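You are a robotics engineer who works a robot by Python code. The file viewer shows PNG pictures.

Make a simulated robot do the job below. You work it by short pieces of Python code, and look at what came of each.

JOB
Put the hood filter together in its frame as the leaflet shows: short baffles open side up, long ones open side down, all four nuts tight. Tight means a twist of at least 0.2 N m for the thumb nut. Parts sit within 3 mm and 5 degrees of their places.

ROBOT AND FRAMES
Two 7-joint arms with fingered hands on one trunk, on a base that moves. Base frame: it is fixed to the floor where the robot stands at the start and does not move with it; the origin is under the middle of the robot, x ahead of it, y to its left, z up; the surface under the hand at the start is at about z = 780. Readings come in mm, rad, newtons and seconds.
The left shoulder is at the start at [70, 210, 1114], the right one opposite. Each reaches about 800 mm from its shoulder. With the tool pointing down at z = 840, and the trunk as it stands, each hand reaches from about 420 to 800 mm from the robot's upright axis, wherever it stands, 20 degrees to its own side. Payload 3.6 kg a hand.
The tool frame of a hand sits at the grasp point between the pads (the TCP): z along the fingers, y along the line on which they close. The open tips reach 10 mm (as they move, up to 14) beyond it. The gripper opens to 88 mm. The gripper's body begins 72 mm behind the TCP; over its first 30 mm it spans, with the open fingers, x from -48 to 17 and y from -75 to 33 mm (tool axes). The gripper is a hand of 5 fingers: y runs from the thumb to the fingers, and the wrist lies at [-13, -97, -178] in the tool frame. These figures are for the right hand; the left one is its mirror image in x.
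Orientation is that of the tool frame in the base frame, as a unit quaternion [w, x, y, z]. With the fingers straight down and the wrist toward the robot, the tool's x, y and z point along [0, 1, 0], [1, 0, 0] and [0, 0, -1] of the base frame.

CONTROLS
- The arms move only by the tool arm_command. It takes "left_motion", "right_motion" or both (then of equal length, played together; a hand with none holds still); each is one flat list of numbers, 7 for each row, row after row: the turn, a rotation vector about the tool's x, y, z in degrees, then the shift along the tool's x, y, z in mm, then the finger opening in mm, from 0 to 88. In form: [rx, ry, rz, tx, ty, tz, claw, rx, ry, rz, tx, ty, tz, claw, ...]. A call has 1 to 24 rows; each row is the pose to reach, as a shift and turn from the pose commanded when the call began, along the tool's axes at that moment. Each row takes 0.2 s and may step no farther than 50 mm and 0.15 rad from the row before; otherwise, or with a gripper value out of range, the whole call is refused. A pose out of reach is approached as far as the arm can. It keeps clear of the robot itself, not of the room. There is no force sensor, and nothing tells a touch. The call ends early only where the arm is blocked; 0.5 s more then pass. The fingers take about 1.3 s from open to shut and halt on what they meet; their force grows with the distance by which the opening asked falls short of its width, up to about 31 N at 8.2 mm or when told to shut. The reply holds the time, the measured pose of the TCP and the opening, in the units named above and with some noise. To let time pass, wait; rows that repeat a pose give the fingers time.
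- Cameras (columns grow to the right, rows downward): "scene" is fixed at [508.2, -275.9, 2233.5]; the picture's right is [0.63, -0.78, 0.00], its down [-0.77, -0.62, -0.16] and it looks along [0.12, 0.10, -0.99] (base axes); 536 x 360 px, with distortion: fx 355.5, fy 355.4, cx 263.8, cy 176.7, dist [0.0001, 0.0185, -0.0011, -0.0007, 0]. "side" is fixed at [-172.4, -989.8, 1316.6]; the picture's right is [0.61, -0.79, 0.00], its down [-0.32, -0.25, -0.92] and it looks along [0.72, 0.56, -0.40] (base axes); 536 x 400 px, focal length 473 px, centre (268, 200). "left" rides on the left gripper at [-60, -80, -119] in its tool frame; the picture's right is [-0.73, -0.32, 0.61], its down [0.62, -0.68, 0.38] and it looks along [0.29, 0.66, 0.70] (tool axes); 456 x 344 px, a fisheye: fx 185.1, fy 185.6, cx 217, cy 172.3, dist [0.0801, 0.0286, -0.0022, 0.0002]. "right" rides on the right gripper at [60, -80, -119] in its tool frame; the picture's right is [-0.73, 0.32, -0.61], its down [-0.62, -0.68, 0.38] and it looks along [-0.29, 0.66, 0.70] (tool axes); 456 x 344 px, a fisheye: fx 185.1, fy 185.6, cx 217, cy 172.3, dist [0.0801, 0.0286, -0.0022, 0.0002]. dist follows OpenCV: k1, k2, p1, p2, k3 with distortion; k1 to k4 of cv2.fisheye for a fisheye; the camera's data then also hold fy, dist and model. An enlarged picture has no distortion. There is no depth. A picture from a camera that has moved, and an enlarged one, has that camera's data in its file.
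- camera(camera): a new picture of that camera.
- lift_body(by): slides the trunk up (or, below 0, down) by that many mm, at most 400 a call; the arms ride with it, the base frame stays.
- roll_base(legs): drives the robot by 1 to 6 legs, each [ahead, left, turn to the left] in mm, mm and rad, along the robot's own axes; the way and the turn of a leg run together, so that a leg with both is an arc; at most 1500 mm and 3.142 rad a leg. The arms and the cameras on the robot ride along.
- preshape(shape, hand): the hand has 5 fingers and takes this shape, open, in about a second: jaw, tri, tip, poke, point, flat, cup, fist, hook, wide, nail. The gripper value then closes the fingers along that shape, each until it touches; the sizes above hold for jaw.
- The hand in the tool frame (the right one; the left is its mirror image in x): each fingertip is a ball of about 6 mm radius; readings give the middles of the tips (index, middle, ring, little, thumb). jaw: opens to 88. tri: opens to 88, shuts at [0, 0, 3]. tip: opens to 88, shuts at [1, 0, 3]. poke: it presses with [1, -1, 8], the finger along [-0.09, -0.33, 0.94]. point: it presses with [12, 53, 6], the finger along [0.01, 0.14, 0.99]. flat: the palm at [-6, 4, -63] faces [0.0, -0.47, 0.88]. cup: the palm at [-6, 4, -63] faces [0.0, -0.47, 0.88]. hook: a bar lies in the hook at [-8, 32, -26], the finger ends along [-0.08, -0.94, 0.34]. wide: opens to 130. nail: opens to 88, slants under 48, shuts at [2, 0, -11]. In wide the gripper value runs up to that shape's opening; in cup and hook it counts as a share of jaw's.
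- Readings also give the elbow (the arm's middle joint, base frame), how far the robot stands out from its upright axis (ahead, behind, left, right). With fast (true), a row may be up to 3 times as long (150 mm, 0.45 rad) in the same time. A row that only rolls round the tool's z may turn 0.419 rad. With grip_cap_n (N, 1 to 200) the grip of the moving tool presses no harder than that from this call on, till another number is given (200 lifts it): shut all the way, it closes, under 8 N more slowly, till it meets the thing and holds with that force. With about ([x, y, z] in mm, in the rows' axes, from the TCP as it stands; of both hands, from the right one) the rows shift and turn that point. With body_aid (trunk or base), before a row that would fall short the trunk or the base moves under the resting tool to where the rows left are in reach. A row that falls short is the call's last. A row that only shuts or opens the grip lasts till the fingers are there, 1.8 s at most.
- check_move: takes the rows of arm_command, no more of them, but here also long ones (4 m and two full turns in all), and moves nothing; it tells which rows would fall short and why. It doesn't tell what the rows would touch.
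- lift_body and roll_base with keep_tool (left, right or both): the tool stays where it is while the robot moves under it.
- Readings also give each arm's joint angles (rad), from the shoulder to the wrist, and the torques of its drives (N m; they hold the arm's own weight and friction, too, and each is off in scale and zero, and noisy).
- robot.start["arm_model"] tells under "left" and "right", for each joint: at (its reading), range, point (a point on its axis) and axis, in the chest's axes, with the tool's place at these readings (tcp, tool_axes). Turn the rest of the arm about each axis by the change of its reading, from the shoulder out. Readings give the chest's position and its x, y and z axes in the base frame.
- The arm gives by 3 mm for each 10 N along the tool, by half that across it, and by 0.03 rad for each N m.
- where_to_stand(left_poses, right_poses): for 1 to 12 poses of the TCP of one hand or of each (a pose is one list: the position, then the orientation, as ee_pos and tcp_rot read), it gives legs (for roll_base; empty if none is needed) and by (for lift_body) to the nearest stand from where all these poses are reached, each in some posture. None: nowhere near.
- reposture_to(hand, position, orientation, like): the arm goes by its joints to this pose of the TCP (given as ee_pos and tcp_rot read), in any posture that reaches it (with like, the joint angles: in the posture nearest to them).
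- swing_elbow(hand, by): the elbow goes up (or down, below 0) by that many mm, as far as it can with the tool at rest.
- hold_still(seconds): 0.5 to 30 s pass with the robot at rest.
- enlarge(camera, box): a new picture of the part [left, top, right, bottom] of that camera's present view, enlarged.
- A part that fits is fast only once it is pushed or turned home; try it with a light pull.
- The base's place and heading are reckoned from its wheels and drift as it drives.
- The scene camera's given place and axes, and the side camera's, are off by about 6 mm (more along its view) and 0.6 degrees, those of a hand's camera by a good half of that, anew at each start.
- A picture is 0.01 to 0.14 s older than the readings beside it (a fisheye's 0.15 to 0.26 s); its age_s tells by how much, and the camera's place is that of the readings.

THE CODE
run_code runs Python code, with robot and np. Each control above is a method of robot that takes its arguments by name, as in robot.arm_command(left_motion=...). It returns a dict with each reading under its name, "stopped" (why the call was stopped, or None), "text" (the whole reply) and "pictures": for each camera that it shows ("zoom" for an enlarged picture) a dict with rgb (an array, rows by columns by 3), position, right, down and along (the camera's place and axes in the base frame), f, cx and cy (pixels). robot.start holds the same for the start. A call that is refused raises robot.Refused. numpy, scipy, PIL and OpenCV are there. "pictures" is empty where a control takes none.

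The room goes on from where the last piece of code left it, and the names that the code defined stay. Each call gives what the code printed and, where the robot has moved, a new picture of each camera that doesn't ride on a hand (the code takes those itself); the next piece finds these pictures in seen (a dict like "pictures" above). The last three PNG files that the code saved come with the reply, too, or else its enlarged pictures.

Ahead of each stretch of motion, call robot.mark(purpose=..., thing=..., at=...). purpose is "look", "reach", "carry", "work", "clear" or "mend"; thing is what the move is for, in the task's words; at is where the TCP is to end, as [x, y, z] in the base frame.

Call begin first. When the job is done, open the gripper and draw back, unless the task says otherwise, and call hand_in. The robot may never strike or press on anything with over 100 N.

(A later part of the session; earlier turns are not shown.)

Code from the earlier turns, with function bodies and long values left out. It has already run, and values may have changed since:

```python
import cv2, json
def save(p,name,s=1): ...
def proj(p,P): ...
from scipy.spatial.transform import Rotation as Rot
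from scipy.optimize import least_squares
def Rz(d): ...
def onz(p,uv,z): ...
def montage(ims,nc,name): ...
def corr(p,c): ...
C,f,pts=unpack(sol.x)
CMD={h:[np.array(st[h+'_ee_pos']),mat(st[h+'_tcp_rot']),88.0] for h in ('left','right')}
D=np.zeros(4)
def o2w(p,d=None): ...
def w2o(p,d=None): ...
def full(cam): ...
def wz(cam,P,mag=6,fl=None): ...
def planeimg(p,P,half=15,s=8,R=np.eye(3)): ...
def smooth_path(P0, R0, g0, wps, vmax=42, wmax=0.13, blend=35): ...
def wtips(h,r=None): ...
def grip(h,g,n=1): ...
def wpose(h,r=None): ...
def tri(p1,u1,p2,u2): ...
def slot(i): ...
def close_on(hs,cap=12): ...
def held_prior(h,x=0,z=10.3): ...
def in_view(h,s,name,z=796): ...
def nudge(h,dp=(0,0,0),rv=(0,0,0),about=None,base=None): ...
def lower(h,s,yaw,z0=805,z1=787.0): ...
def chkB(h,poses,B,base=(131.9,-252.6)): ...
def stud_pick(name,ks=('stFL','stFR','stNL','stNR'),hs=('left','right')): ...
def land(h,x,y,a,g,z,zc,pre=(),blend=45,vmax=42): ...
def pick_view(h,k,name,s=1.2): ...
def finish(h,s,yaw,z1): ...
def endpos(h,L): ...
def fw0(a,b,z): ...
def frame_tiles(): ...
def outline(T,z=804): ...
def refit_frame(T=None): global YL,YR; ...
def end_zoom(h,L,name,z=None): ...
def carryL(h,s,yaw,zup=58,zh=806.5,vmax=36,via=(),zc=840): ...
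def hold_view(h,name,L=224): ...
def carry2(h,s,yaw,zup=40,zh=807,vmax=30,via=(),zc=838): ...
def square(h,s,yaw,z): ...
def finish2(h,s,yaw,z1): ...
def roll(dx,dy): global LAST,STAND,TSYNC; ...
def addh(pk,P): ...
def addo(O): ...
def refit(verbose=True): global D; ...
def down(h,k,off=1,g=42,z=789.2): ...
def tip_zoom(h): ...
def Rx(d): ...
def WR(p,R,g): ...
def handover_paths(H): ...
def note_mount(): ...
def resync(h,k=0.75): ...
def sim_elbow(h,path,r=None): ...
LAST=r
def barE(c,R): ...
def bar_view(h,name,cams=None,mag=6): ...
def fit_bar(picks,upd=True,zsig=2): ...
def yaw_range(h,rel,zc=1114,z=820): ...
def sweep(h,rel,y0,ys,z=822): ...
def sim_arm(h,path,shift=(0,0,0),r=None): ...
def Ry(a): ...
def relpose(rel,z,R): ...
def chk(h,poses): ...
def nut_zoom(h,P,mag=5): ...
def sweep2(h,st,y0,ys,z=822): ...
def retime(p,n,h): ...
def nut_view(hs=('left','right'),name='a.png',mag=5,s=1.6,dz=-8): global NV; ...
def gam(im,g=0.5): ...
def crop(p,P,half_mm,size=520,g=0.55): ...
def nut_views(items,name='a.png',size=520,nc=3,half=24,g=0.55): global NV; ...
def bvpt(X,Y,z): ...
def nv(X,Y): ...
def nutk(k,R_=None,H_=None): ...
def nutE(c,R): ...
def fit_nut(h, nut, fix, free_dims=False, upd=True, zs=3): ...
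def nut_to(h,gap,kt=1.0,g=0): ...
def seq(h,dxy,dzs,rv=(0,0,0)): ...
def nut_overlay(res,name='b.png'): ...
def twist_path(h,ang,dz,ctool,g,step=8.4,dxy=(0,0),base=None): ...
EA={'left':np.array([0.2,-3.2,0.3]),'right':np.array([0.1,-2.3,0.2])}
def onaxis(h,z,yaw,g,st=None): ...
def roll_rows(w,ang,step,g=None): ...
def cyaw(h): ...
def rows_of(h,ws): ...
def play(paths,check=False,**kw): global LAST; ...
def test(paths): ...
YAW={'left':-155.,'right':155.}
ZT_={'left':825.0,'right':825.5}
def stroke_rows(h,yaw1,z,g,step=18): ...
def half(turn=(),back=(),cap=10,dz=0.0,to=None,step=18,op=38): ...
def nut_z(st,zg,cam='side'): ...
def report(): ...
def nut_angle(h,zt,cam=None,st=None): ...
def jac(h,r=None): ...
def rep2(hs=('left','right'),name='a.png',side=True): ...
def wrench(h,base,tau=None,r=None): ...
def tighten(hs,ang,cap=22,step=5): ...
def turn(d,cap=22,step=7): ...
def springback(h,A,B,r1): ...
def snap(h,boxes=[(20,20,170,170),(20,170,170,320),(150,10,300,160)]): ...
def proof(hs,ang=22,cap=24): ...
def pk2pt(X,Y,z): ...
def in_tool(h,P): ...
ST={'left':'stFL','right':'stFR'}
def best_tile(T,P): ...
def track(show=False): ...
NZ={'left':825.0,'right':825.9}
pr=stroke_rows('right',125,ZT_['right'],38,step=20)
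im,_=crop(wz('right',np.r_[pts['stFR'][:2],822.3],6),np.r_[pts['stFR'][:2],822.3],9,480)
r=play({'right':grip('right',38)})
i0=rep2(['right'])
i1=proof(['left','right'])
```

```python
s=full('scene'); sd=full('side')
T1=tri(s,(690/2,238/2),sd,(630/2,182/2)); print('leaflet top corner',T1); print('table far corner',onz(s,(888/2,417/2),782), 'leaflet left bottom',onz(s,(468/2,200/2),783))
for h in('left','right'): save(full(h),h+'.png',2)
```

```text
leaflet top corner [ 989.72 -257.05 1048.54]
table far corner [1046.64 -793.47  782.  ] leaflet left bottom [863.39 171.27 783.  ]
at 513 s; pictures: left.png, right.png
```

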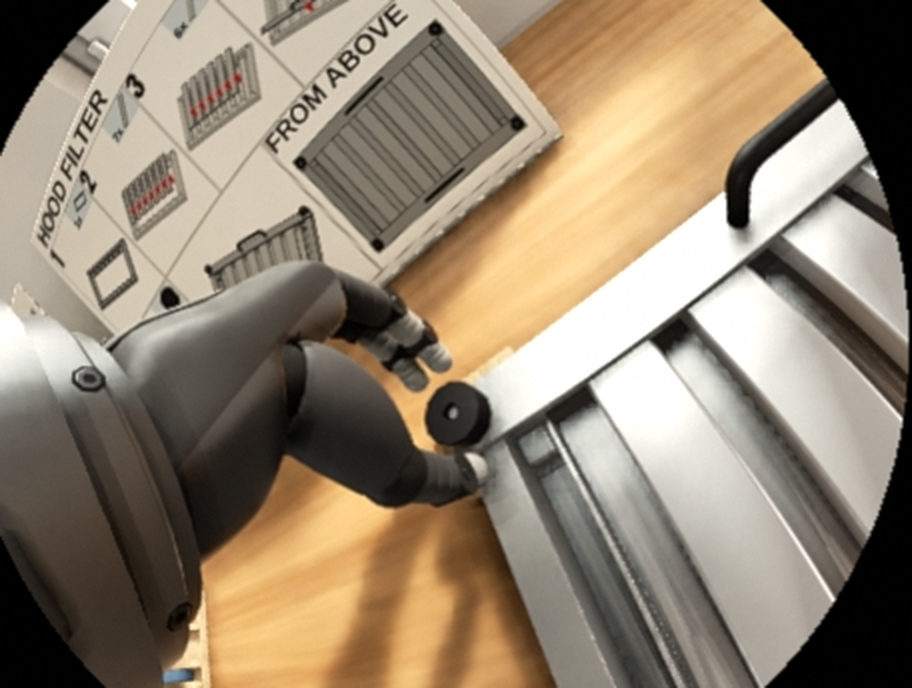

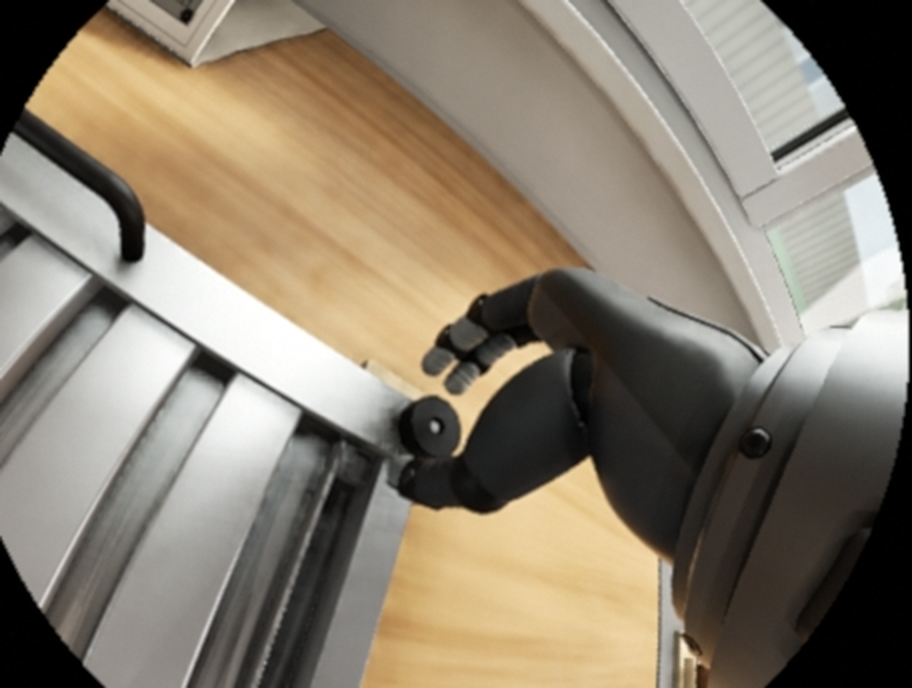

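```python
def snap(h,boxes=[(30,10,170,150),(150,0,280,130),(290,0,420,130),(185,262,267,344),(10,170,160,320)]):
    if h=='left': boxes=[(max(434-b[2],0),b[1],434-b[0],b[3]) for b in boxes]
    return [robot.enlarge(camera=h,box=list(b))['pictures']['zoom'] for b in boxes]
def cast(c,d):
    c=o2w(c); d=Rz(D[3])@d; hits=[]
    n=np.array([1,-0.028,-0.52]); t=(n@np.array([852,-248,783])-n@c)/(n@d); Q=c+t*d
    if t>0 and -255<Q[1]<175 and 783<Q[2]<1048: hits.append((t,Q,'leaf'))
    if d[2]<0:
        t=(812-c[2])/d[2]; Q=c+t*d
        if 440<Q[0]<745 and -505<Q[1]<-80: return None,'frame'
        t=(782-c[2])/d[2]; Q=c+t*d
        if 425<Q[0]<1050: hits.append((t,Q,'table'))
        t=-c[2]/d[2]; Q=c+t*d
        if Q[0]<1050: hits.append((t,Q,'floor'))
    if d[0]>0: t=(1060-c[0])/d[0]; hits.append((t,c+t*d,'wall'))
    if not hits: return None,'none'
    t,Q,k=min(hits,key=lambda x:x[0]); return w2o(Q),k
def springback(h,A,B,r1):
    P=[];U=[];T=[];K=[]; cl=cv2.createCLAHE(3,(4,4))
    for a,b in zip(A,B):
        ga=cv2.GaussianBlur(cv2.cvtColor(a['rgb'],cv2.COLOR_RGB2GRAY),(0,0),1); gb=cv2.GaussianBlur(cv2.cvtColor(b['rgb'],cv2.COLOR_RGB2GRAY),(0,0),1); ga=cl.apply(ga); gb=cl.apply(gb)
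        f=cv2.goodFeaturesToTrack(gb,300,0.003,12,blockSize=9)
        if f is None: continue
        f2,st,_=cv2.calcOpticalFlowPyrLK(gb,ga,f,None,winSize=(35,35),maxLevel=3); f3,st2,_=cv2.calcOpticalFlowPyrLK(ga,gb,f2,None,winSize=(35,35),maxLevel=3)
        ok=(st[:,0]==1)&(st2[:,0]==1)&(np.linalg.norm(f3-f,axis=2)[:,0]<.15)
        for u1,u0 in zip(f[ok,0],f2[ok,0]):
            d=b['along']+b['right']*(u1[0]-b['cx'])/b['f']+b['down']*(u1[1]-b['cy'])/b['f']; Q,k=cast(np.array(b['position']),d)
            if Q is None: continue
            P.append(Q); U.append(u0); T.append(b); K.append(k)
    P=np.array(P);U=np.array(U); C=np.array([t['position'] for t in T]); B3=np.array([[t['right'],t['down'],t['along']] for t in T]); F=np.array([[t['f'],t['cx'],t['cy']] for t in T]); tp=np.array(r1[h+'_ee_pos'])
    def rs(v):
        Q=Rot.from_rotvec(v[:3]).as_matrix(); X=(P-tp-v[3:])@Q+tp-C; x=np.einsum('nij,nj->ni',B3,X)
        return ((x[:,:2]/x[:,2:]*F[:,:1]+F[:,1:])-U).ravel()/.3
    s=least_squares(rs,np.zeros(6),loss='soft_l1',x_scale=[.001]*3+[1]*3); s=least_squares(rs,s.x,loss='cauchy',x_scale=[.001]*3+[1]*3)
    sd=np.sqrt(np.linalg.inv(s.jac.T@s.jac)[2,2])
    print(h,{k:K.count(k) for k in set(K)},'med res px',round(float(np.median(np.abs(s.fun))*.3),2),'rot deg',np.round(np.degrees(s.x[:3]),2),'shift',np.round(s.x[3:],1),' => moment about z',round(-s.x[2]/0.03,2),'+-',round(sd/0.03,3))
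    return s.x
def proof(hs,ang=32,cap=24,step=7):
    global PA,PB
    r0=turn({h:ang for h in hs},cap=cap,step=step); A={h:snap(h) for h in hs}
    for h in hs: print(h,'tips under load',[r0[h+'_fingertips'][i] for i in(0,1,4)])
    r1=play({h:grip(h,38) for h in hs}); B={h:snap(h) for h in hs}; PA,PB=A,B
    for h in hs:
        wrench(h,r1[h+'_joint torques'],r=r0)
        try: springback(h,A[h],B[h],r1)
        except Exception as e: print('springback failed',e)
    return rep2(hs)
i1=proof(['left','right']); montage(i1,2,'a.png')
```

```text
left t=515.9 rows=7 world [ 709.47 -110.39  821.85] err [1.19 2.19 1.65] rot [-0.25 -0.66  0.26] w 9.9
right t=515.9 rows=7 world [ 710.92 -466.65  823.05] err [1.25 2.28 2.35] rot [ 0.15  0.05 -0.15] w 9.6
left tips under load [[-11.6, 11.2, 4.1], [9.7, -1.0, -1.8], [4.9, -4.7, -1.8]]
right tips under load [[7.4, 1.4, 1.0], [-8.0, 12.2, 4.7], [2.1, -10.0, 0.9]]
left t=517.9 rows=1 world [ 707.54 -112.46  821.75] err [-0.71  0.09  1.55] rot [-0.11 -0.44  0.  ] w 39.2
right t=517.9 rows=1 world [ 707.69 -469.1   822.65] err [-1.95 -0.22  1.95] rot [ 0.21  0.2  -0.15] w 38.4
left force on part [-2.1 -2.1 -6.5] moment [-0.16 -0.37  0.05] twist about stud 0.05 +- 0.14 res [-0.34  0.57  0.04  0.37 -0.14  0.03  0.02]
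left {'leaf': 91, 'wall': 104, 'table': 87} med res px 0.3 rot deg [ 0.04 -0.21  0.7 ] shift [ 1.4  1.4 -1. ]  => moment about z -0.41 +- 0.005
right force on part [-4.4 -5.5  1.5] moment [0.25 0.02 0.09] twist about stud 0.09 +- 0.14 res [ 0.37  0.29 -0.23  0.09  0.01  0.05  0.  ]
right {'wall': 225, 'table': 144} med res px 0.27 rot deg [-0.01 -0.04  0.19] shift [-0.2  0.6  0.2]  => moment about z -0.11 +- 0.004
   left yaw -29 nut angle 18.1 tau [12.34, -1.93, 6.11, -0.04, -0.16, 0.24, -0.01] w 39.2
   right yaw -39 nut angle 3.3 tau [12.28, -0.81, 5.33, -0.06, -0.42, -0.27, 0.02] w 38.4
at 518 s; pictures: scene, side, a.png
```

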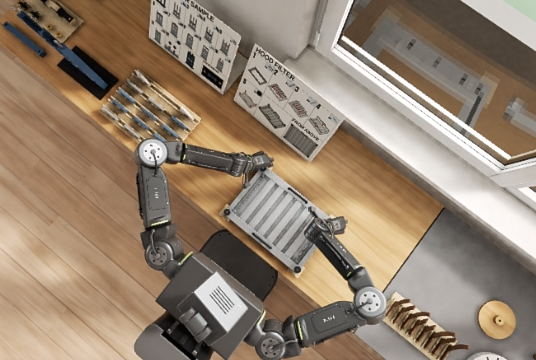

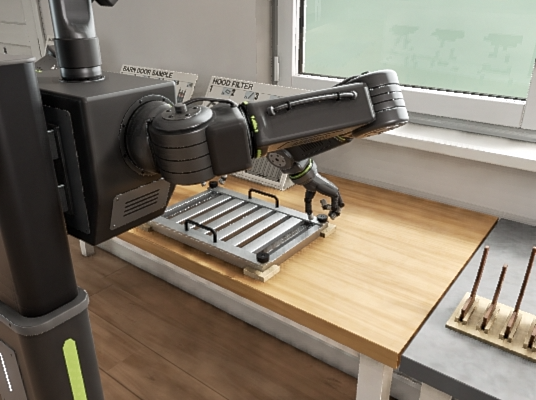

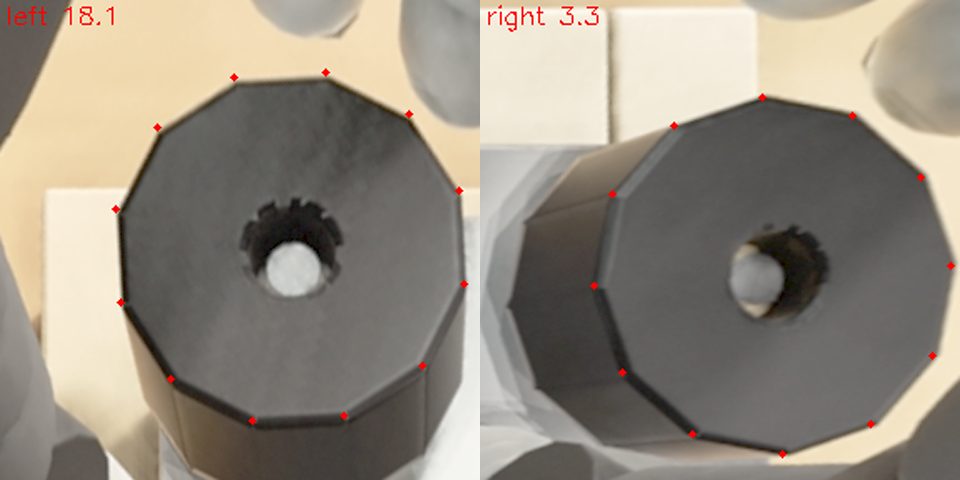

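```python
ims=[]
for h in('left','right'):
    P=np.r_[pts[ST[h]][:2],820]; p=wz('side',P,6); p=corr(p,np.array([0,0,0,0.2,0.5,0])); im,(p,u0,v0,sc)=crop(p,P,45,760,.6); im=im.copy()
    for t in wtips(h)[[0,1,4]]:
        uv=(proj(p,t)-[u0,v0])*sc; cv2.circle(im,(int(uv[0]),int(uv[1])),int(6*760/90),(255,0,0),1)
    ims.append(im); print(h,wtips(h)[[0,1,4]])
montage(ims,2,'a.png')
```

```text
left [[ 725.21 -131.52  818.89]
 [ 732.52 -118.53  817.98]
 [ 684.42  -99.3   819.82]]
right [[ 731.52 -479.73  819.77]
 [ 722.57 -490.88  819.15]
 [ 688.52 -452.72  820.54]]
at 518 s; pictures: a.png
```

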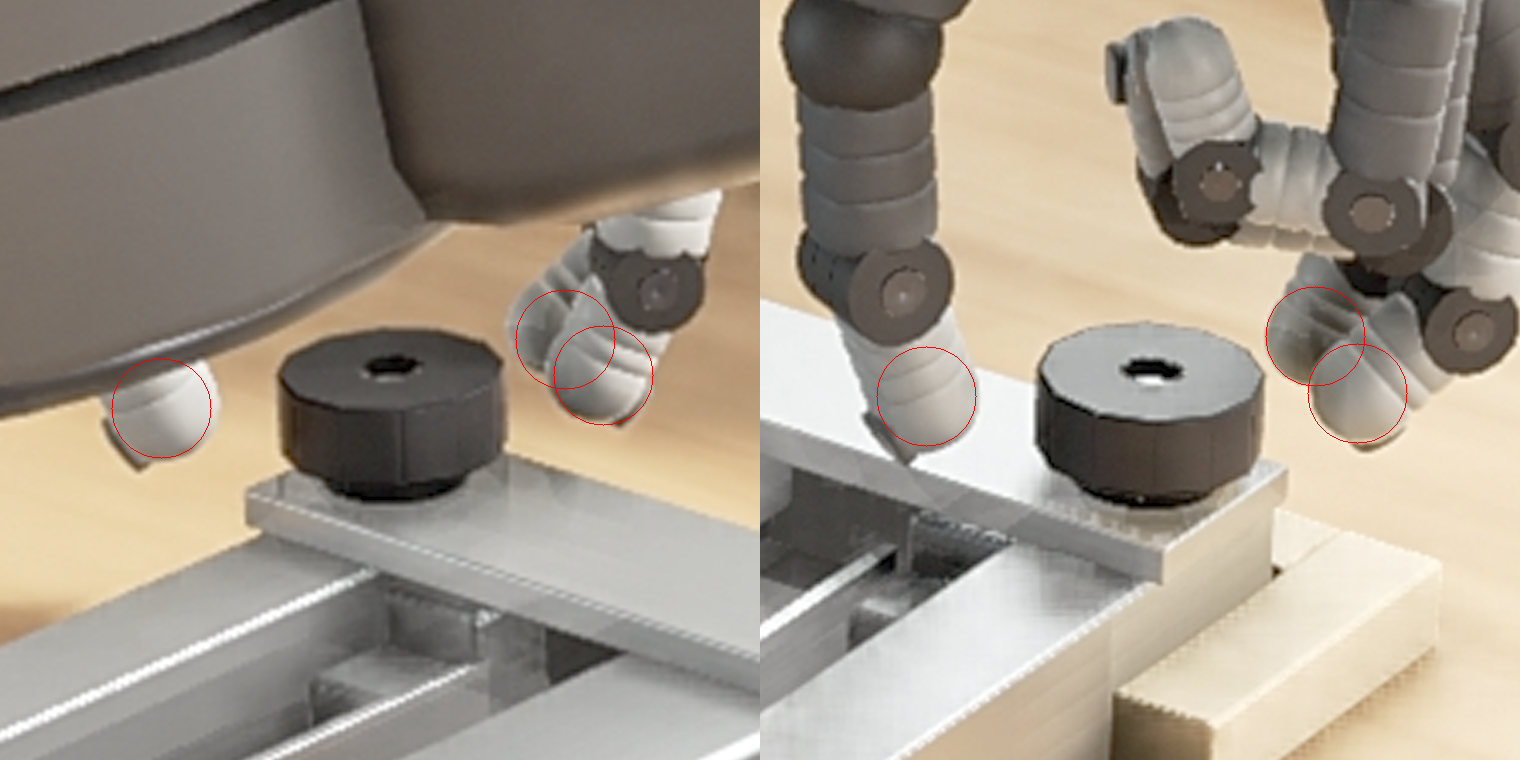

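```python
def proof(hs,ang=32,cap=24,step=7,pre=None):
    global PA,PB
    P={}
    for h in hs:
        w=(pre or {}).get(h,[tuple(CMD[h])]); l=w[-1]
        P[h]=(list(w) if pre else [])+[(l[0].copy(),l[1].copy(),0)]+roll_rows((l[0],l[1],0),-ang,step); YAW[h]-=ang
    r0=play(P,grip_cap_n=cap); A={h:snap(h) for h in hs}
    ims=[]
    for h in hs:
        print(h,'tips under load',[r0[h+'_fingertips'][i] for i in(0,1,4)])
        Pn=np.r_[pts[ST[h]][:2],820]; ims.append(crop(wz(h,Pn,5),Pn,32,480)[0])
    r1=play({h:grip(h,38) for h in hs}); B={h:snap(h) for h in hs}; PA,PB=A,B
    for h in hs:
        wrench(h,r1[h+'_joint torques'],r=r0)
        try: springback(h,A[h],B[h],r1)
        except Exception as e: print('springback failed',e)
    return ims+rep2(hs)
track()
ZT_['left']=817.8; ZT_['right']=817.3
pre={h:[onaxis(h,ZT_[h],YAW[h],38)]*2 for h in('left','right')}
for h in pre: print(h,pre[h][0][0]-CMD[h][0])
i1=proof(['left','right'],pre=pre); montage(i1,2,'a.png')
```

```text
frame shift [-0.04  0.09] yaw 0.05 near nut angles [np.float64(3.5), np.float64(7.3)]
left [-1.65 -2.04 -3.  ]
right [-1.25 -1.75 -3.7 ]
left t=521.5 rows=9 world [ 711.28 -110.02  818.35] err [4.65 4.63 1.15] rot [-0.26 -0.63  0.65] w 1.9
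right t=521.5 rows=9 world [ 708.52 -466.61  818.75] err [0.09 4.02 1.75] rot [-0.15 -0.39  0.19] w 4.2
left tips under load [[-11.0, 8.9, 2.6], [9.0, -9.9, -5.2], [-6.3, -9.5, 2.0]]
right tips under load [[3.5, -10.8, -3.8], [-7.8, 16.0, 3.7], [-7.8, -7.1, 0.9]]
left t=527.0 rows=1 world [ 707.31 -107.66  820.35] err [0.65 6.93 3.15] rot [ 0.13 -0.76  0.42] w 29.7
right t=527.0 rows=1 world [ 706.64 -472.29  817.85] err [-1.71 -1.68  0.85] rot [-0.09 -0.03 -0.03] w 39.1
left force on part [-10.2  15.7   5.3] moment [-0.1  -0.12 -0.24] twist about stud -0.11 +- 0.18 res [-0.35  0.33  0.24  0.1  -0.01  0.01 -0.  ]
left {'leaf': 19, 'wall': 103, 'table': 130} med res px 0.57 rot deg [-0.11 -0.16  0.48] shift [ 3.3 -2.8 -1.6]  => moment about z -0.28 +- 0.004
right force on part [-5.1 -9.6 -2.5] moment [ 0.05  0.11 -0.2 ] twist about stud -0.19 +- 0.14 res [ 0.05  0.03 -0.01 -0.12  0.02  0.01 -0.  ]
right {'floor': 8, 'wall': 119, 'table': 167} med res px 0.46 rot deg [-0.06 -0.46  0.33] shift [2.7 5.8 1.5]  => moment about z -0.19 +- 0.006
   left yaw -61 nut angle 29.4 tau [7.44, -12.13, 7.41, 8.6, 2.3, 2.15, 0.52] w 29.7
   right yaw -71 nut angle 28.7 tau [13.72, -0.09, 4.3, -1.13, -0.29, -0.45, 0.01] w 39.1
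at 534 s; pictures: scene, side, a.png
```

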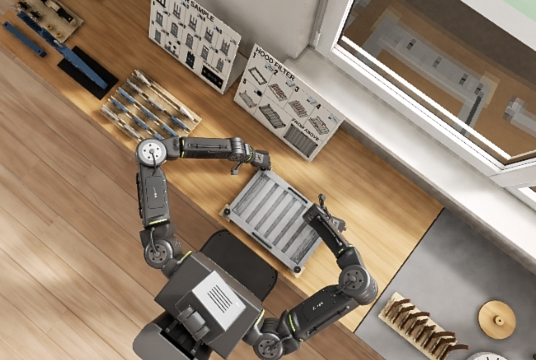

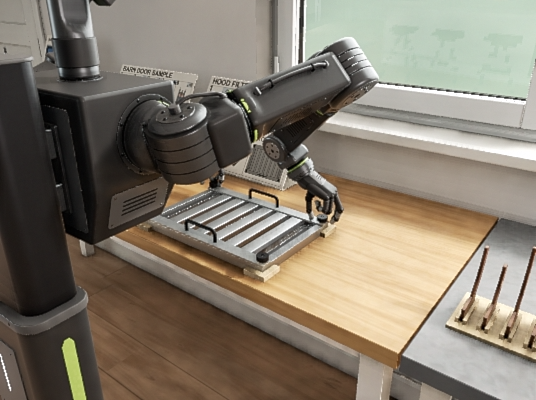

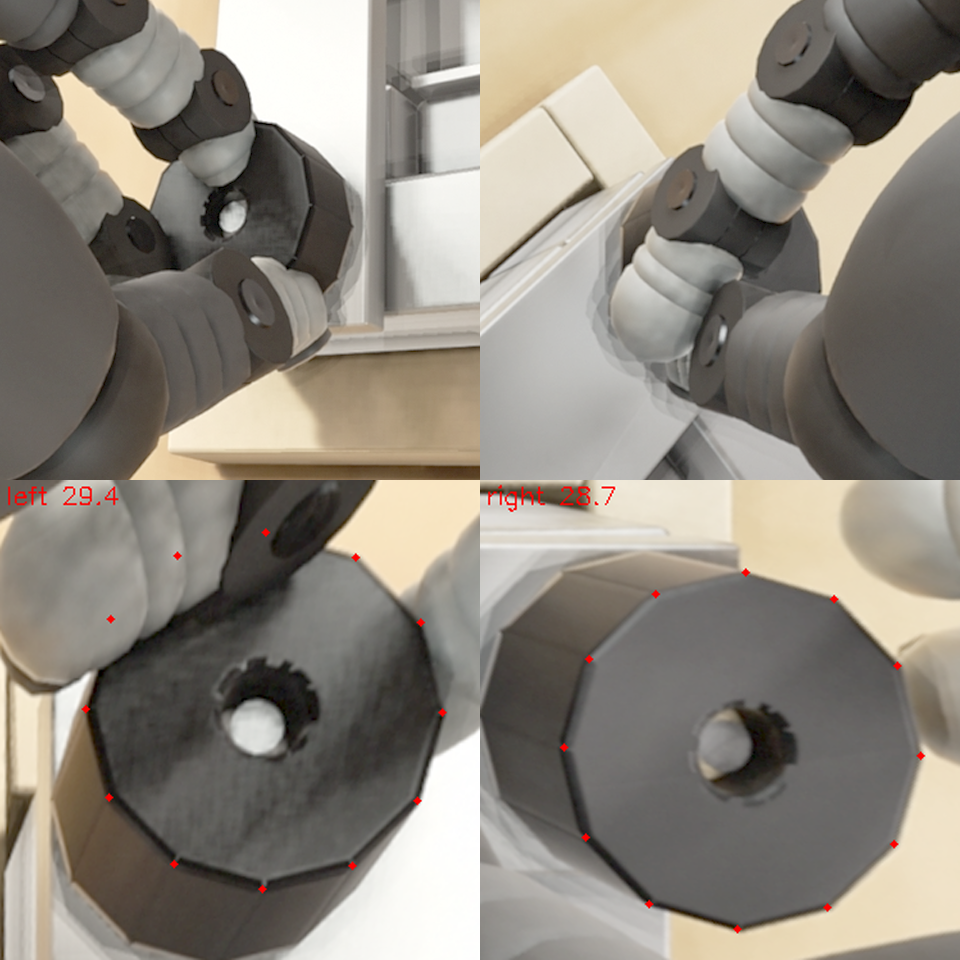

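```python
print(LAST['left_fingertips'],LAST['left_joint torques'])
wrench('left',[12.8,-1.2,5.2,-0.4,0.1,0.2,0.0])
tp,tR=wpose('left'); print('nut top in tool',tR.T@(np.r_[pts['stFL'][:2],822.3]-tp))
nut_views([('left','left'),('side','left'),('right','left'),('scene','left')],size=700,nc=2,half=40)
```

```text
[[-7.6, 25.8, 3.9], [7.1, -1.0, -5.5], [21.0, -5.9, -46.7], [30.7, -7.1, -52.1], [0.0, -25.5, 3.2]] [7.44, -12.13, 7.41, 8.6, 2.3, 2.15, 0.52]
left force on part [ -0.9 -27.8  -9.8] moment [ 0.06 -0.18  0.02] twist about stud -0.02 +- 0.18 res [-0.64  0.36  0.56  0.26 -0.1  -0.01  0.01]
nut top in tool [-5.05  5.99 -1.99]
at 539 s; pictures: a.png
```

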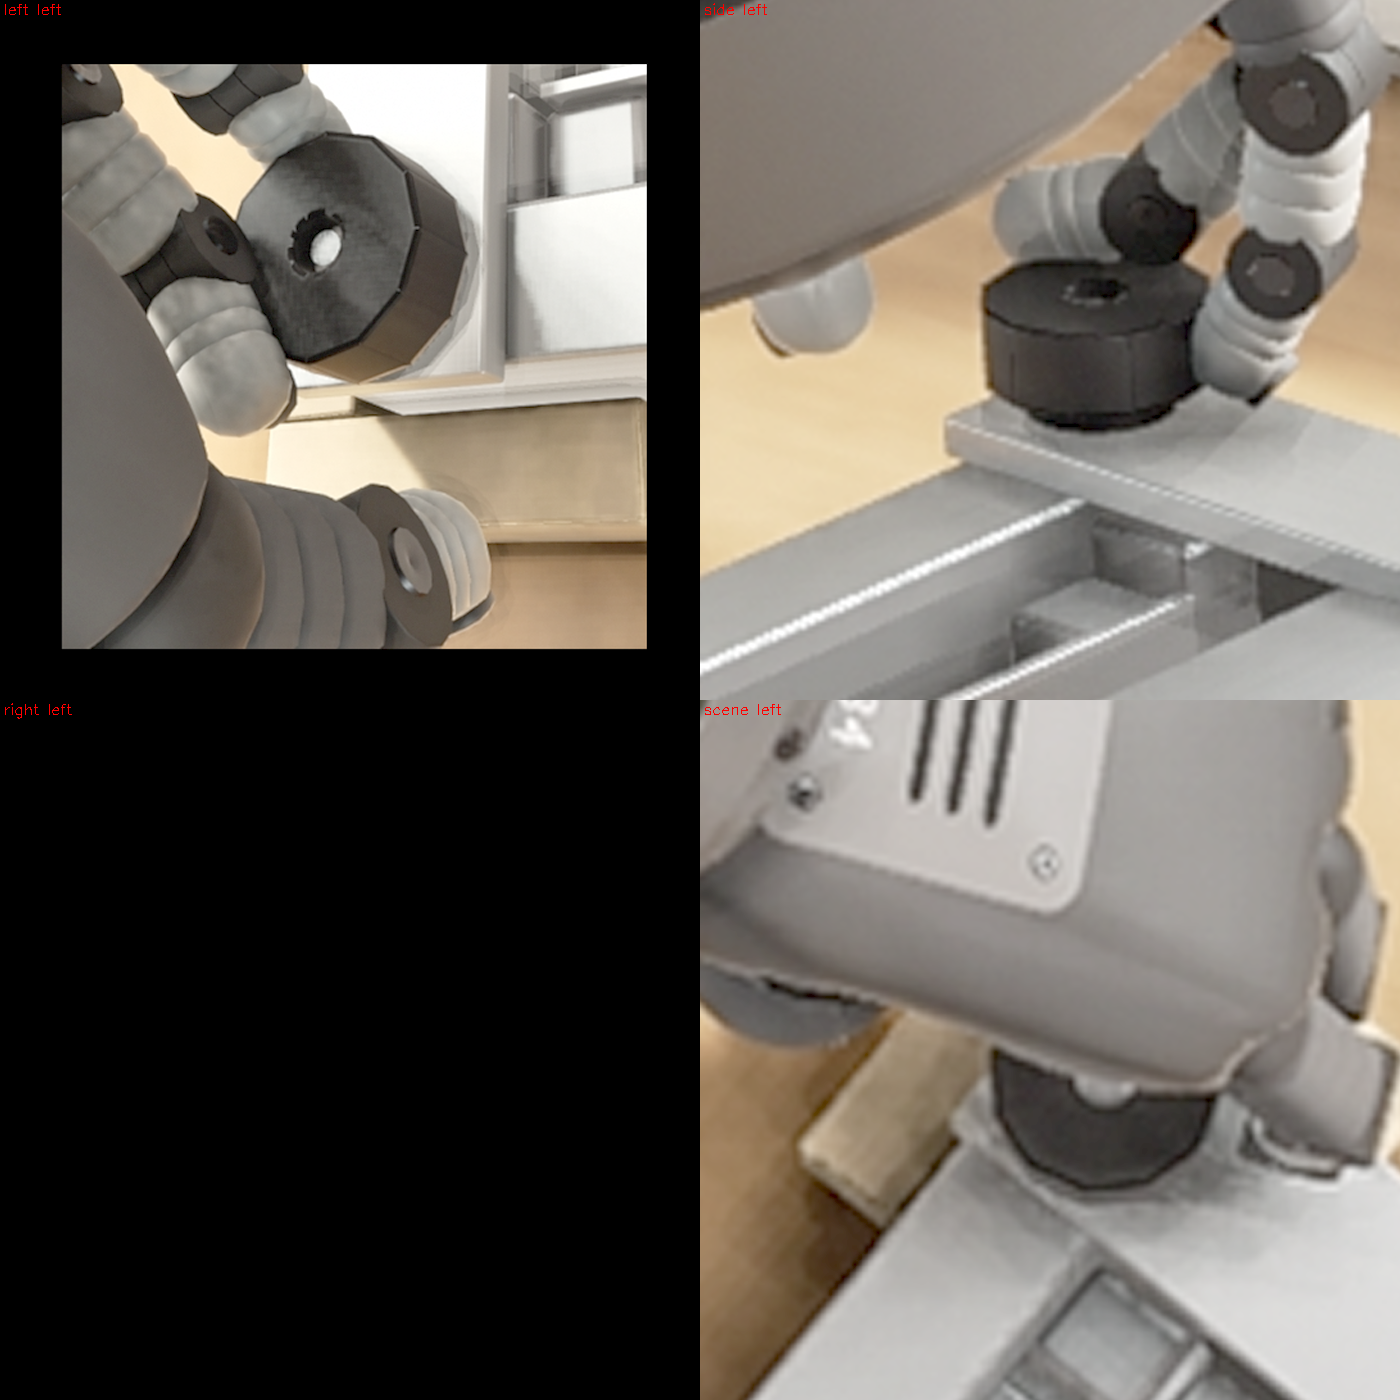

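```python
robot.mark(purpose='mend',thing='free the left middle finger from the far left nut',at=[707,-114,835])
a=nudge('left',(0.5,6,7)); b=nudge('left',(0.5,7,19))
pl=[(a[0],a[1],38),(b[0],b[1],38),(b[0],b[1],40),(b[0],b[1],40)]
pr=stroke_rows('right',20,819.0,38,step=16)
r=play({'left':pl,'right':pr}); YAW['right']=20; ZT_['right']=819.0
print(r['left_fingertips'],r['left_joint torques']); ims=track()
def ring(h,st=None,cam=None):
    P=np.r_[pts[st or ST[h]][:2],822.2]; a,_=nut_angle(h,822.3,cam=cam,st=st); P=P+NA_OFF; p=wz(cam or h,P,6); im,X,Y=planeimg(p,P,6,s=40); im=gam(np.clip(im,0,255).astype(np.uint8),.5).copy()
    for i in range(12):
        t=np.radians(a+30*i); cv2.line(im,(int(240-200*np.sin(t)),int(240-200*np.cos(t))),(int(240-235*np.sin(t)),int(240-235*np.cos(t))),(255,0,0),1)
    cv2.putText(im,f'{h} {a}',(3,14),0,.5,(255,0,0),1); return a,im
i1=[ring(h)[1] for h in('left','right')]; montage(i1,2,'a.png')
```

```text
left t=542.5 rows=9 world [ 707.09 -109.65  836.45] err [-0.05 -2.07  0.25] rot [-0.07 -0.46  0.17] w 40.1
right t=542.5 rows=9 world [ 706.35 -471.88  818.15] err [-2.01 -1.28 -0.55] rot [-0.32  0.04 -0.64] w 39.1
[[-6.9, 26.5, 3.0], [6.8, 25.1, 4.1], [21.0, -5.9, -46.7], [30.7, -7.1, -52.1], [0.5, -26.7, 3.2]] [11.6, -1.29, 5.78, 0.2, 0.08, 0.43, -0.05]
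   frame shift [-0.05  0.09] yaw 0.05 near nut angles [np.float64(3.5), np.float64(6.0)]
at 542 s; pictures: scene, side, a.png
```

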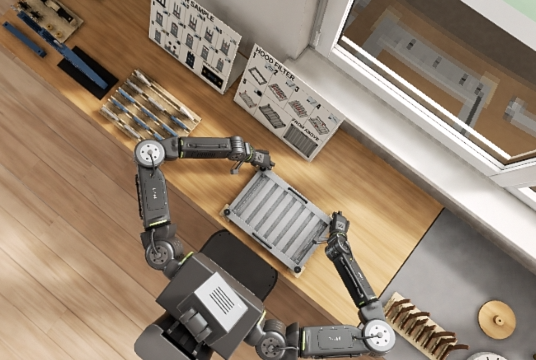

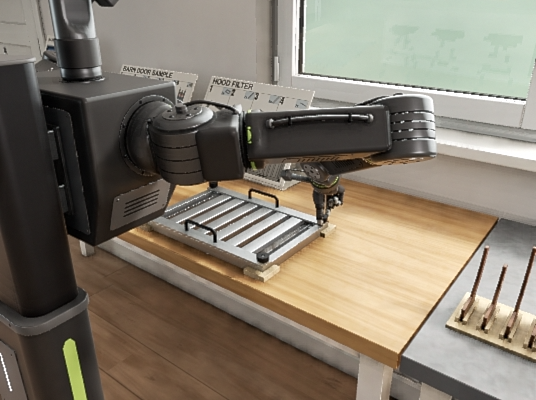

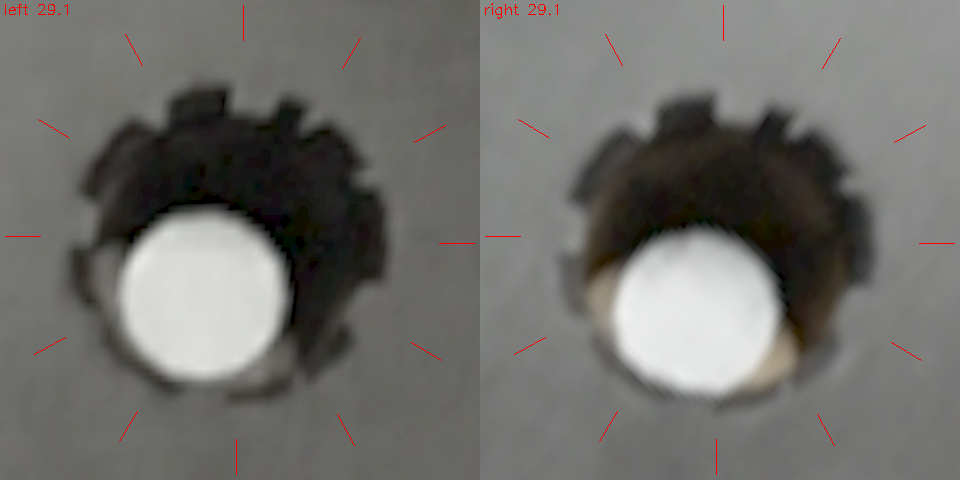

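```python
robot.mark(purpose='work',thing='thumb nuts on the far studs (tighten)',at=[706,-116,819])
EA['left']=np.array([-0.2,-1.3,0.6]); EA['right']=np.array([-1.8,-1.0,0.3]); ZT_['left']=819.0; ZT_['right']=819.3
YAW['left']=-52
wl=onaxis('left',819.0,-52,40); wr=onaxis('right',819.3,20,38)
r=play({'left':smooth_path(*CMD['left'],[onaxis('left',830,-54,40),wl],vmax=8,blend=6),'right':[wr]})
BASE={h:np.array(r[h+'_joint torques']) for h in('left','right')}
for h in('left','right'): print(h,in_tool(h,np.r_[pts[ST[h]][:2],822.3]))
r=turn({'left':45,'right':45},cap=11,step=8)
ims=[]
for h in('left','right'):
    print(h,[r[h+'_fingertips'][i] for i in(0,1,4)],r[h+'_joint torques'])
    Pn=np.r_[pts[ST[h]][:2],820]; ims.append(crop(wz(h,Pn,5),Pn,32,480)[0])
montage(ims+rep2(),2,'a.png')
```

```text
left t=544.0 rows=5 world [ 705.7  -115.73  819.25] err [-0.36 -1.65  0.85] rot [-0.11 -0.71 -0.2 ] w 40.1
right t=544.0 rows=5 world [ 706.85 -471.49  817.95] err [-2.08 -1.06 -1.05] rot [-0.32  0.04 -0.64] w 39.1
tcp by camera data [ 0.65  0.62 -2.7 ] tcp by last reading [-0.16 -0.35 -3.05]
left [-1.29  1.99 -2.7 ]
tcp by camera data [ 0.13 -0.79 -2.84] tcp by last reading [-0.28 -0.05 -4.35]
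right [-2.33 -0.61 -2.83]
left t=547.3 rows=8 world [ 710.89 -116.41  818.85] err [ 4.84 -2.25  0.45] rot [-0.27 -0.71  0.54] w 15.8
right t=547.3 rows=8 world [ 709.15 -471.62  819.55] err [ 0.22 -1.16  0.55] rot [ 0.    0.1  -0.24] w 16.6
left [[-8.3, 17.7, 3.8], [8.3, 7.2, 2.4], [0.9, -14.1, 1.4]] [11.65, -0.15, 4.16, 3.44, 1.34, -2.68, 0.27]
right [[7.4, 10.0, 3.4], [-8.0, 12.9, 3.4], [-1.2, -18.0, 1.7]] [13.44, 0.09, 5.4, -1.17, -0.74, -0.99, 0.1]
   left yaw -97 nut angle 22.1 tau [11.65, -0.15, 4.16, 3.44, 1.34, -2.68, 0.27] w 15.8
   right yaw -25 nut angle 3.4 tau [13.44, 0.09, 5.4, -1.17, -0.74, -0.99, 0.1] w 16.6
at 547 s; pictures: scene, side, a.png
```

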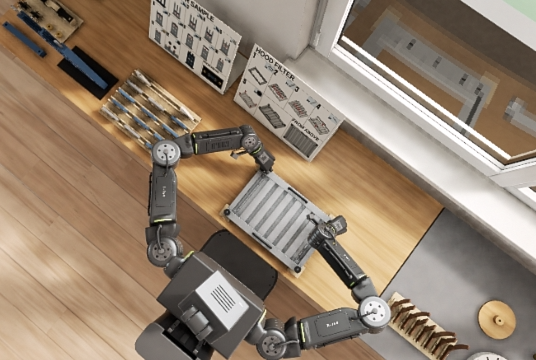

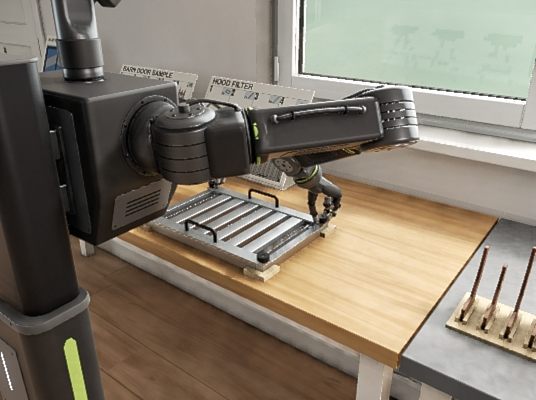

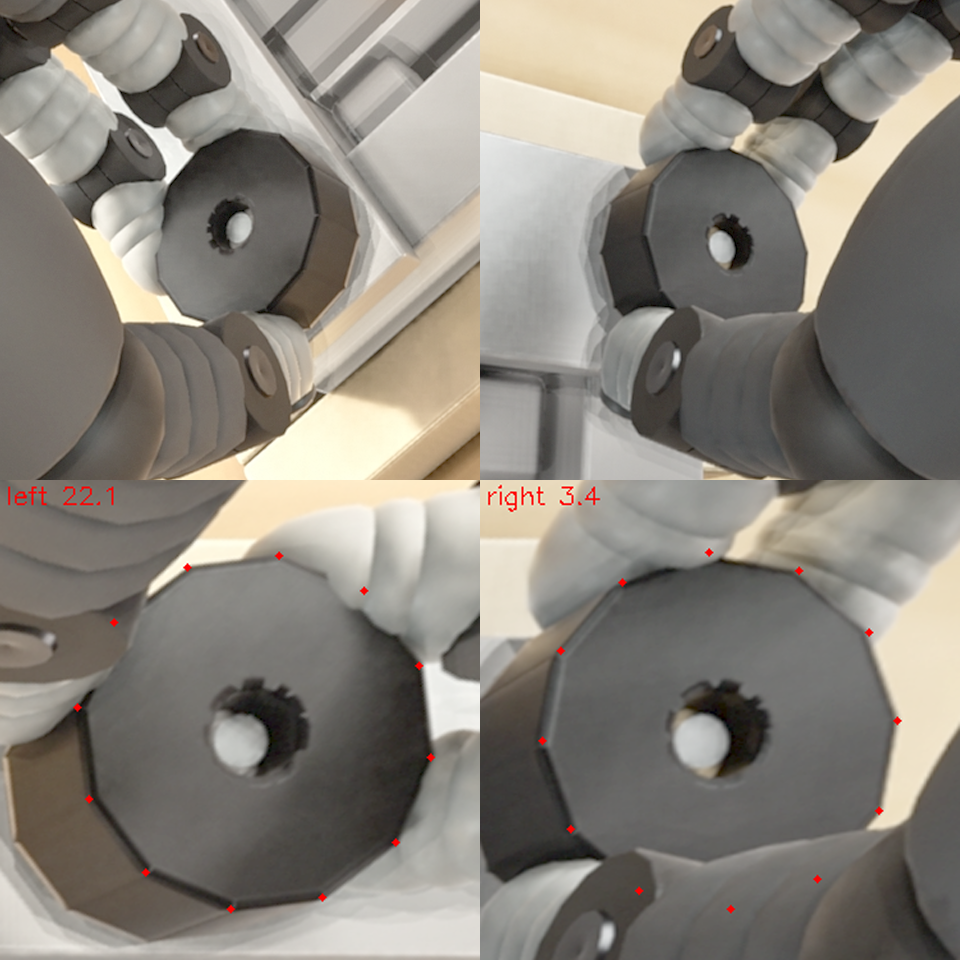

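```python
i2=[ring(h)[1] for h in('left','right')]; montage(i1+i2,2,'a.png')
wrench('left',[12.8,-0.8,5.6,-0.1,0.4,0.1,-0.04]); wrench('right',[11.8,-0.6,5.6,0.3,-0.43,-0.15,0.02])
```

```text
left force on part [-14.    2.7   6.1] moment [ 0.16 -0.08 -0.14] twist about stud -0.14 +- 0.15 res [ 0.12 -0.   -0.01  0.21 -0.04  0.01  0.01]
right force on part [ 1.6 -2.4  2. ] moment [-0.19  0.05 -0.25] twist about stud -0.26 +- 0.14 res [ 0.4  -0.53 -0.31 -0.11  0.02 -0.01  0.  ]
at 547 s; pictures: a.png
```

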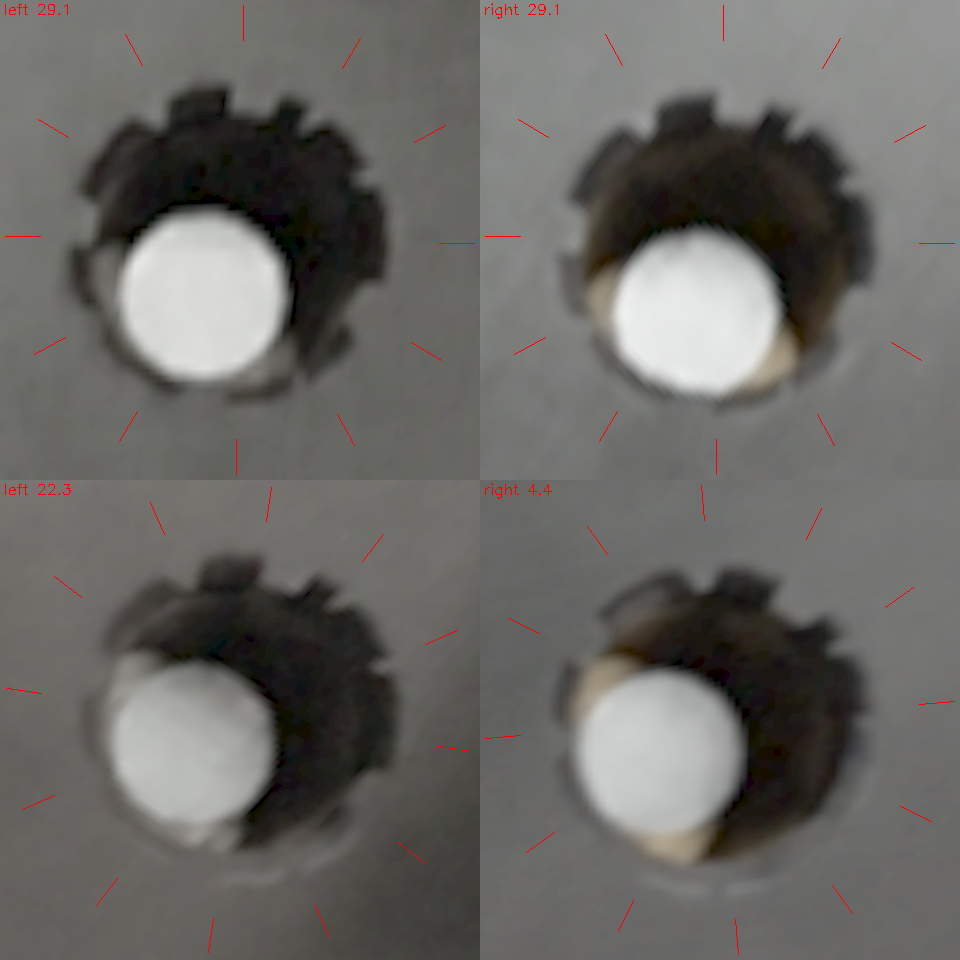

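```python
def finish_twist(hs,ang,cap=11,step=8,release=True):
    global PA,PB,RLD
    r0=turn({h:ang for h in hs},cap=cap,step=step); RLD=r0; A={h:snap(h) for h in hs}; ims=[]
    for h in hs:
        print(h,'tips under load',[r0[h+'_fingertips'][i] for i in(0,1,4)])
        Pn=np.r_[pts[ST[h]][:2],820]; ims.append(crop(wz(h,Pn,5),Pn,32,480)[0])
    PA=A
    return ims
def release(hs):
    global PB
    r1=play({h:grip(h,38) for h in hs}); PB={h:snap(h) for h in hs}
    for h in hs:
        wrench(h,r1[h+'_joint torques'],r=RLD)
        try: springback(h,PA[h],PB[h],r1)
        except Exception as e: print('springback failed',e)
    return [ring(h)[1] for h in hs]
ims=finish_twist(['left','right'],35)
ok=all(min(RLD[h+'_fingertips'][0][1],RLD[h+'_fingertips'][1][1])>-2 for h in('left','right')); print('safe to open',ok)
if ok: ims+=release(['left','right'])
montage(ims,2,'a.png')
```

```text
left t=549.1 rows=6 world [ 708.56 -117.98  818.05] err [ 2.54 -3.85 -0.35] rot [-0.51 -0.59  0.3 ] w 12.0
right t=549.1 rows=6 world [ 708.45 -471.61  819.05] err [-0.48 -1.16  0.05] rot [-0.05 -0.15 -0.24] w 13.9
left tips under load [[-5.9, 11.4, 3.3], [8.4, 5.1, 2.3], [1.8, -10.8, 0.6]]
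right tips under load [[7.0, 7.8, 1.8], [-8.8, 10.3, 1.8], [-2.6, -15.2, 1.7]]
safe to open True
left t=550.4 rows=1 world [ 706.2  -115.14  818.75] err [ 0.14 -1.05  0.35] rot [-0.22 -0.45  0.04] w 39.7
right t=550.4 rows=1 world [ 706.34 -472.58  818.75] err [-2.58 -2.16 -0.25] rot [-0.05 -0.15 -0.24] w 38.3
left force on part [-12.4   8.9   5.4] moment [-0.01  0.09 -0.25] twist about stud -0.26 +- 0.13 res [ 0.13 -0.22 -0.23 -0.22  0.03 -0.01 -0.  ]
left {'floor': 202, 'leaf': 3, 'table': 35} med res px 0.37 rot deg [-0.35 -0.21  0.74] shift [ 3.6 -3.4 -1. ]  => moment about z -0.43 +- 0.003
right force on part [-0.6 -4.3  1. ] moment [-0.13 -0.03 -0.25] twist about stud -0.26 +- 0.14 res [ 0.33 -0.58 -0.37 -0.05  0.02  0.01  0.  ]
right {'wall': 177, 'table': 129} med res px 0.23 rot deg [0.11 0.01 0.41] shift [ 0.3  0.3 -0.5]  => moment about z -0.24 +- 0.005
at 550 s; pictures: scene, side, a.png
```

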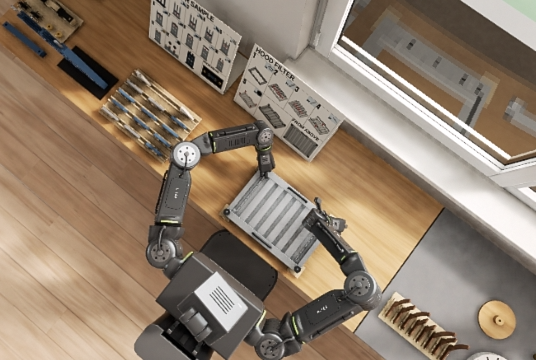

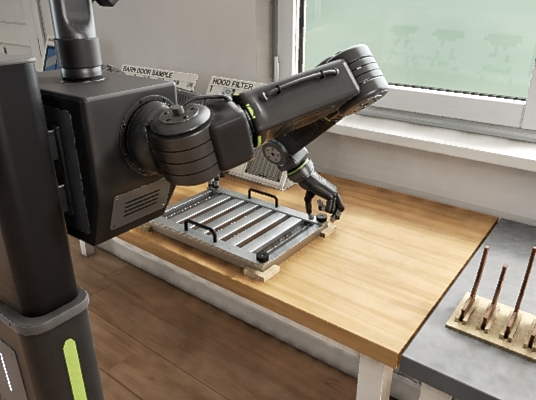

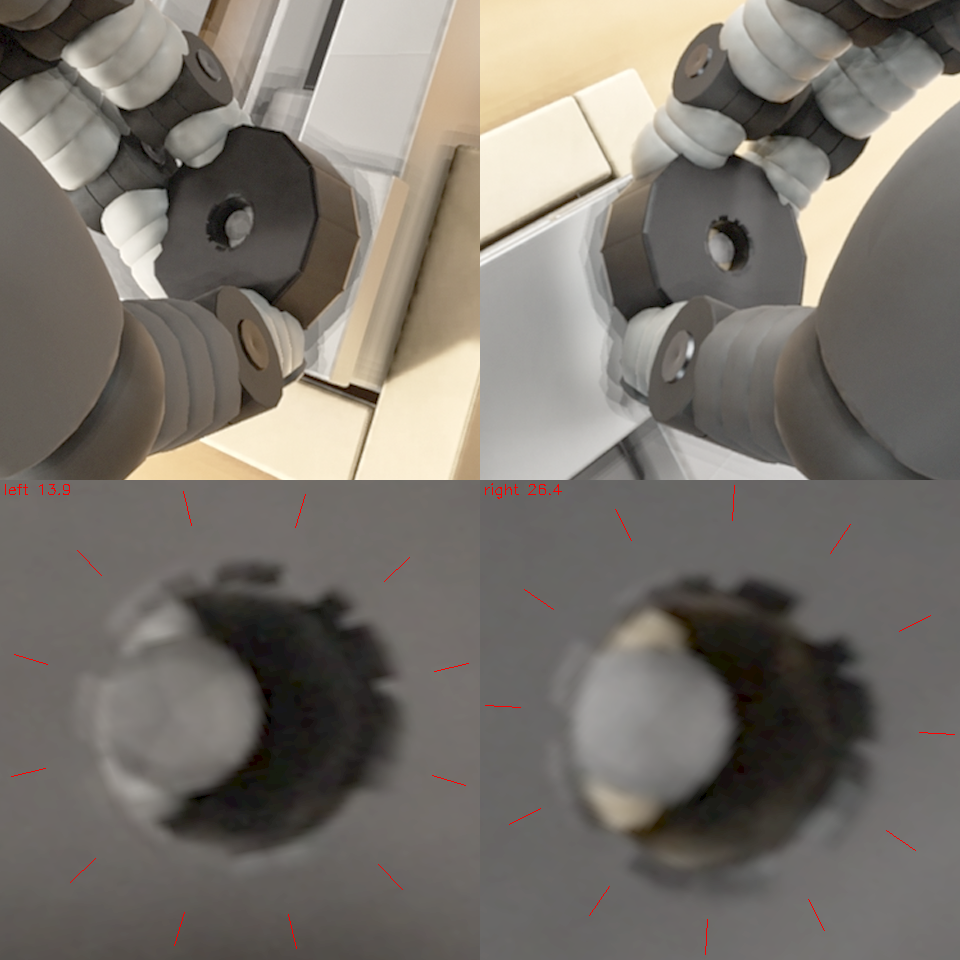

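```python
track(); ZT_['left']=819.3; ZT_['right']=819.6
half([],['left','right'],to={'left':-70,'right':10},step=16)
ims=finish_twist(['left','right'],70,cap=11,step=10)
ok=all(min(RLD[h+'_fingertips'][0][1],RLD[h+'_fingertips'][1][1])>-2 for h in('left','right')); print('safe to open',ok)
if ok: ims+=release(['left','right'])
montage(ims,2,'a.png')
```

```text
frame shift [0.44 1.51] yaw 0.18 near nut angles [np.float64(4.6), np.float64(7.5)]
left t=552.5 rows=7 world [ 706.33 -113.34  821.15] err [ 0.2  -1.2   2.45] rot [-0.04 -0.58  0.13] w 39.7
right t=552.5 rows=7 world [ 707.79 -469.    820.35] err [-2.06 -0.53  1.05] rot [ 0.09  0.03 -0.13] w 37.6
left t=556.2 rows=9 world [ 705.84 -113.04  819.15] err [-0.3  -0.9   0.45] rot [-0.41 -0.35  0.23] w 21.7
right t=556.2 rows=9 world [ 710.67 -470.05  819.65] err [ 0.84 -1.53  0.35] rot [-0.24 -0.32 -0.21] w 15.0
left tips under load [[-8.0, 15.8, 2.4], [7.5, 16.9, 2.5], [-2.5, -14.6, 2.3]]
right tips under load [[6.7, 10.1, 3.4], [-6.6, 14.4, 4.3], [6.4, -13.3, 1.8]]
safe to open True
left t=563.2 rows=1 world [ 705.53 -113.53  819.25] err [-0.6  -1.4   0.55] rot [-0.36 -0.5   0.13] w 38.9
right t=563.2 rows=1 world [ 708.38 -469.41  820.65] err [-1.46 -0.93  1.35] rot [-0.05 -0.15 -0.35] w 38.5
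left force on part [ 0.2 -3.3 -0.7] moment [ 0.22 -0.05 -0.24] twist about stud -0.24 +- 0.12 res [ 0.29 -0.19 -0.22  0.17 -0.02  0.01  0.  ]
left {'floor': 286, 'leaf': 7, 'table': 70} med res px 0.24 rot deg [-0.01  0.02  0.21] shift [0.7 0.4 0.2]  => moment about z -0.12 +- 0.002
right force on part [-4.9  2.9  1.7] moment [-0.18 -0.07 -0.06] twist about stud -0.05 +- 0.14 res [-0.23 -0.2   0.1  -0.03 -0.02 -0.04  0.  ]
right {'floor': 3, 'wall': 174, 'table': 170} med res px 0.41 rot deg [-0.05 -0.52 -0.21] shift [ 3.8 -0.1 -1.2]  => moment about z 0.12 +- 0.005
at 563 s; pictures: scene, side, a.png
```

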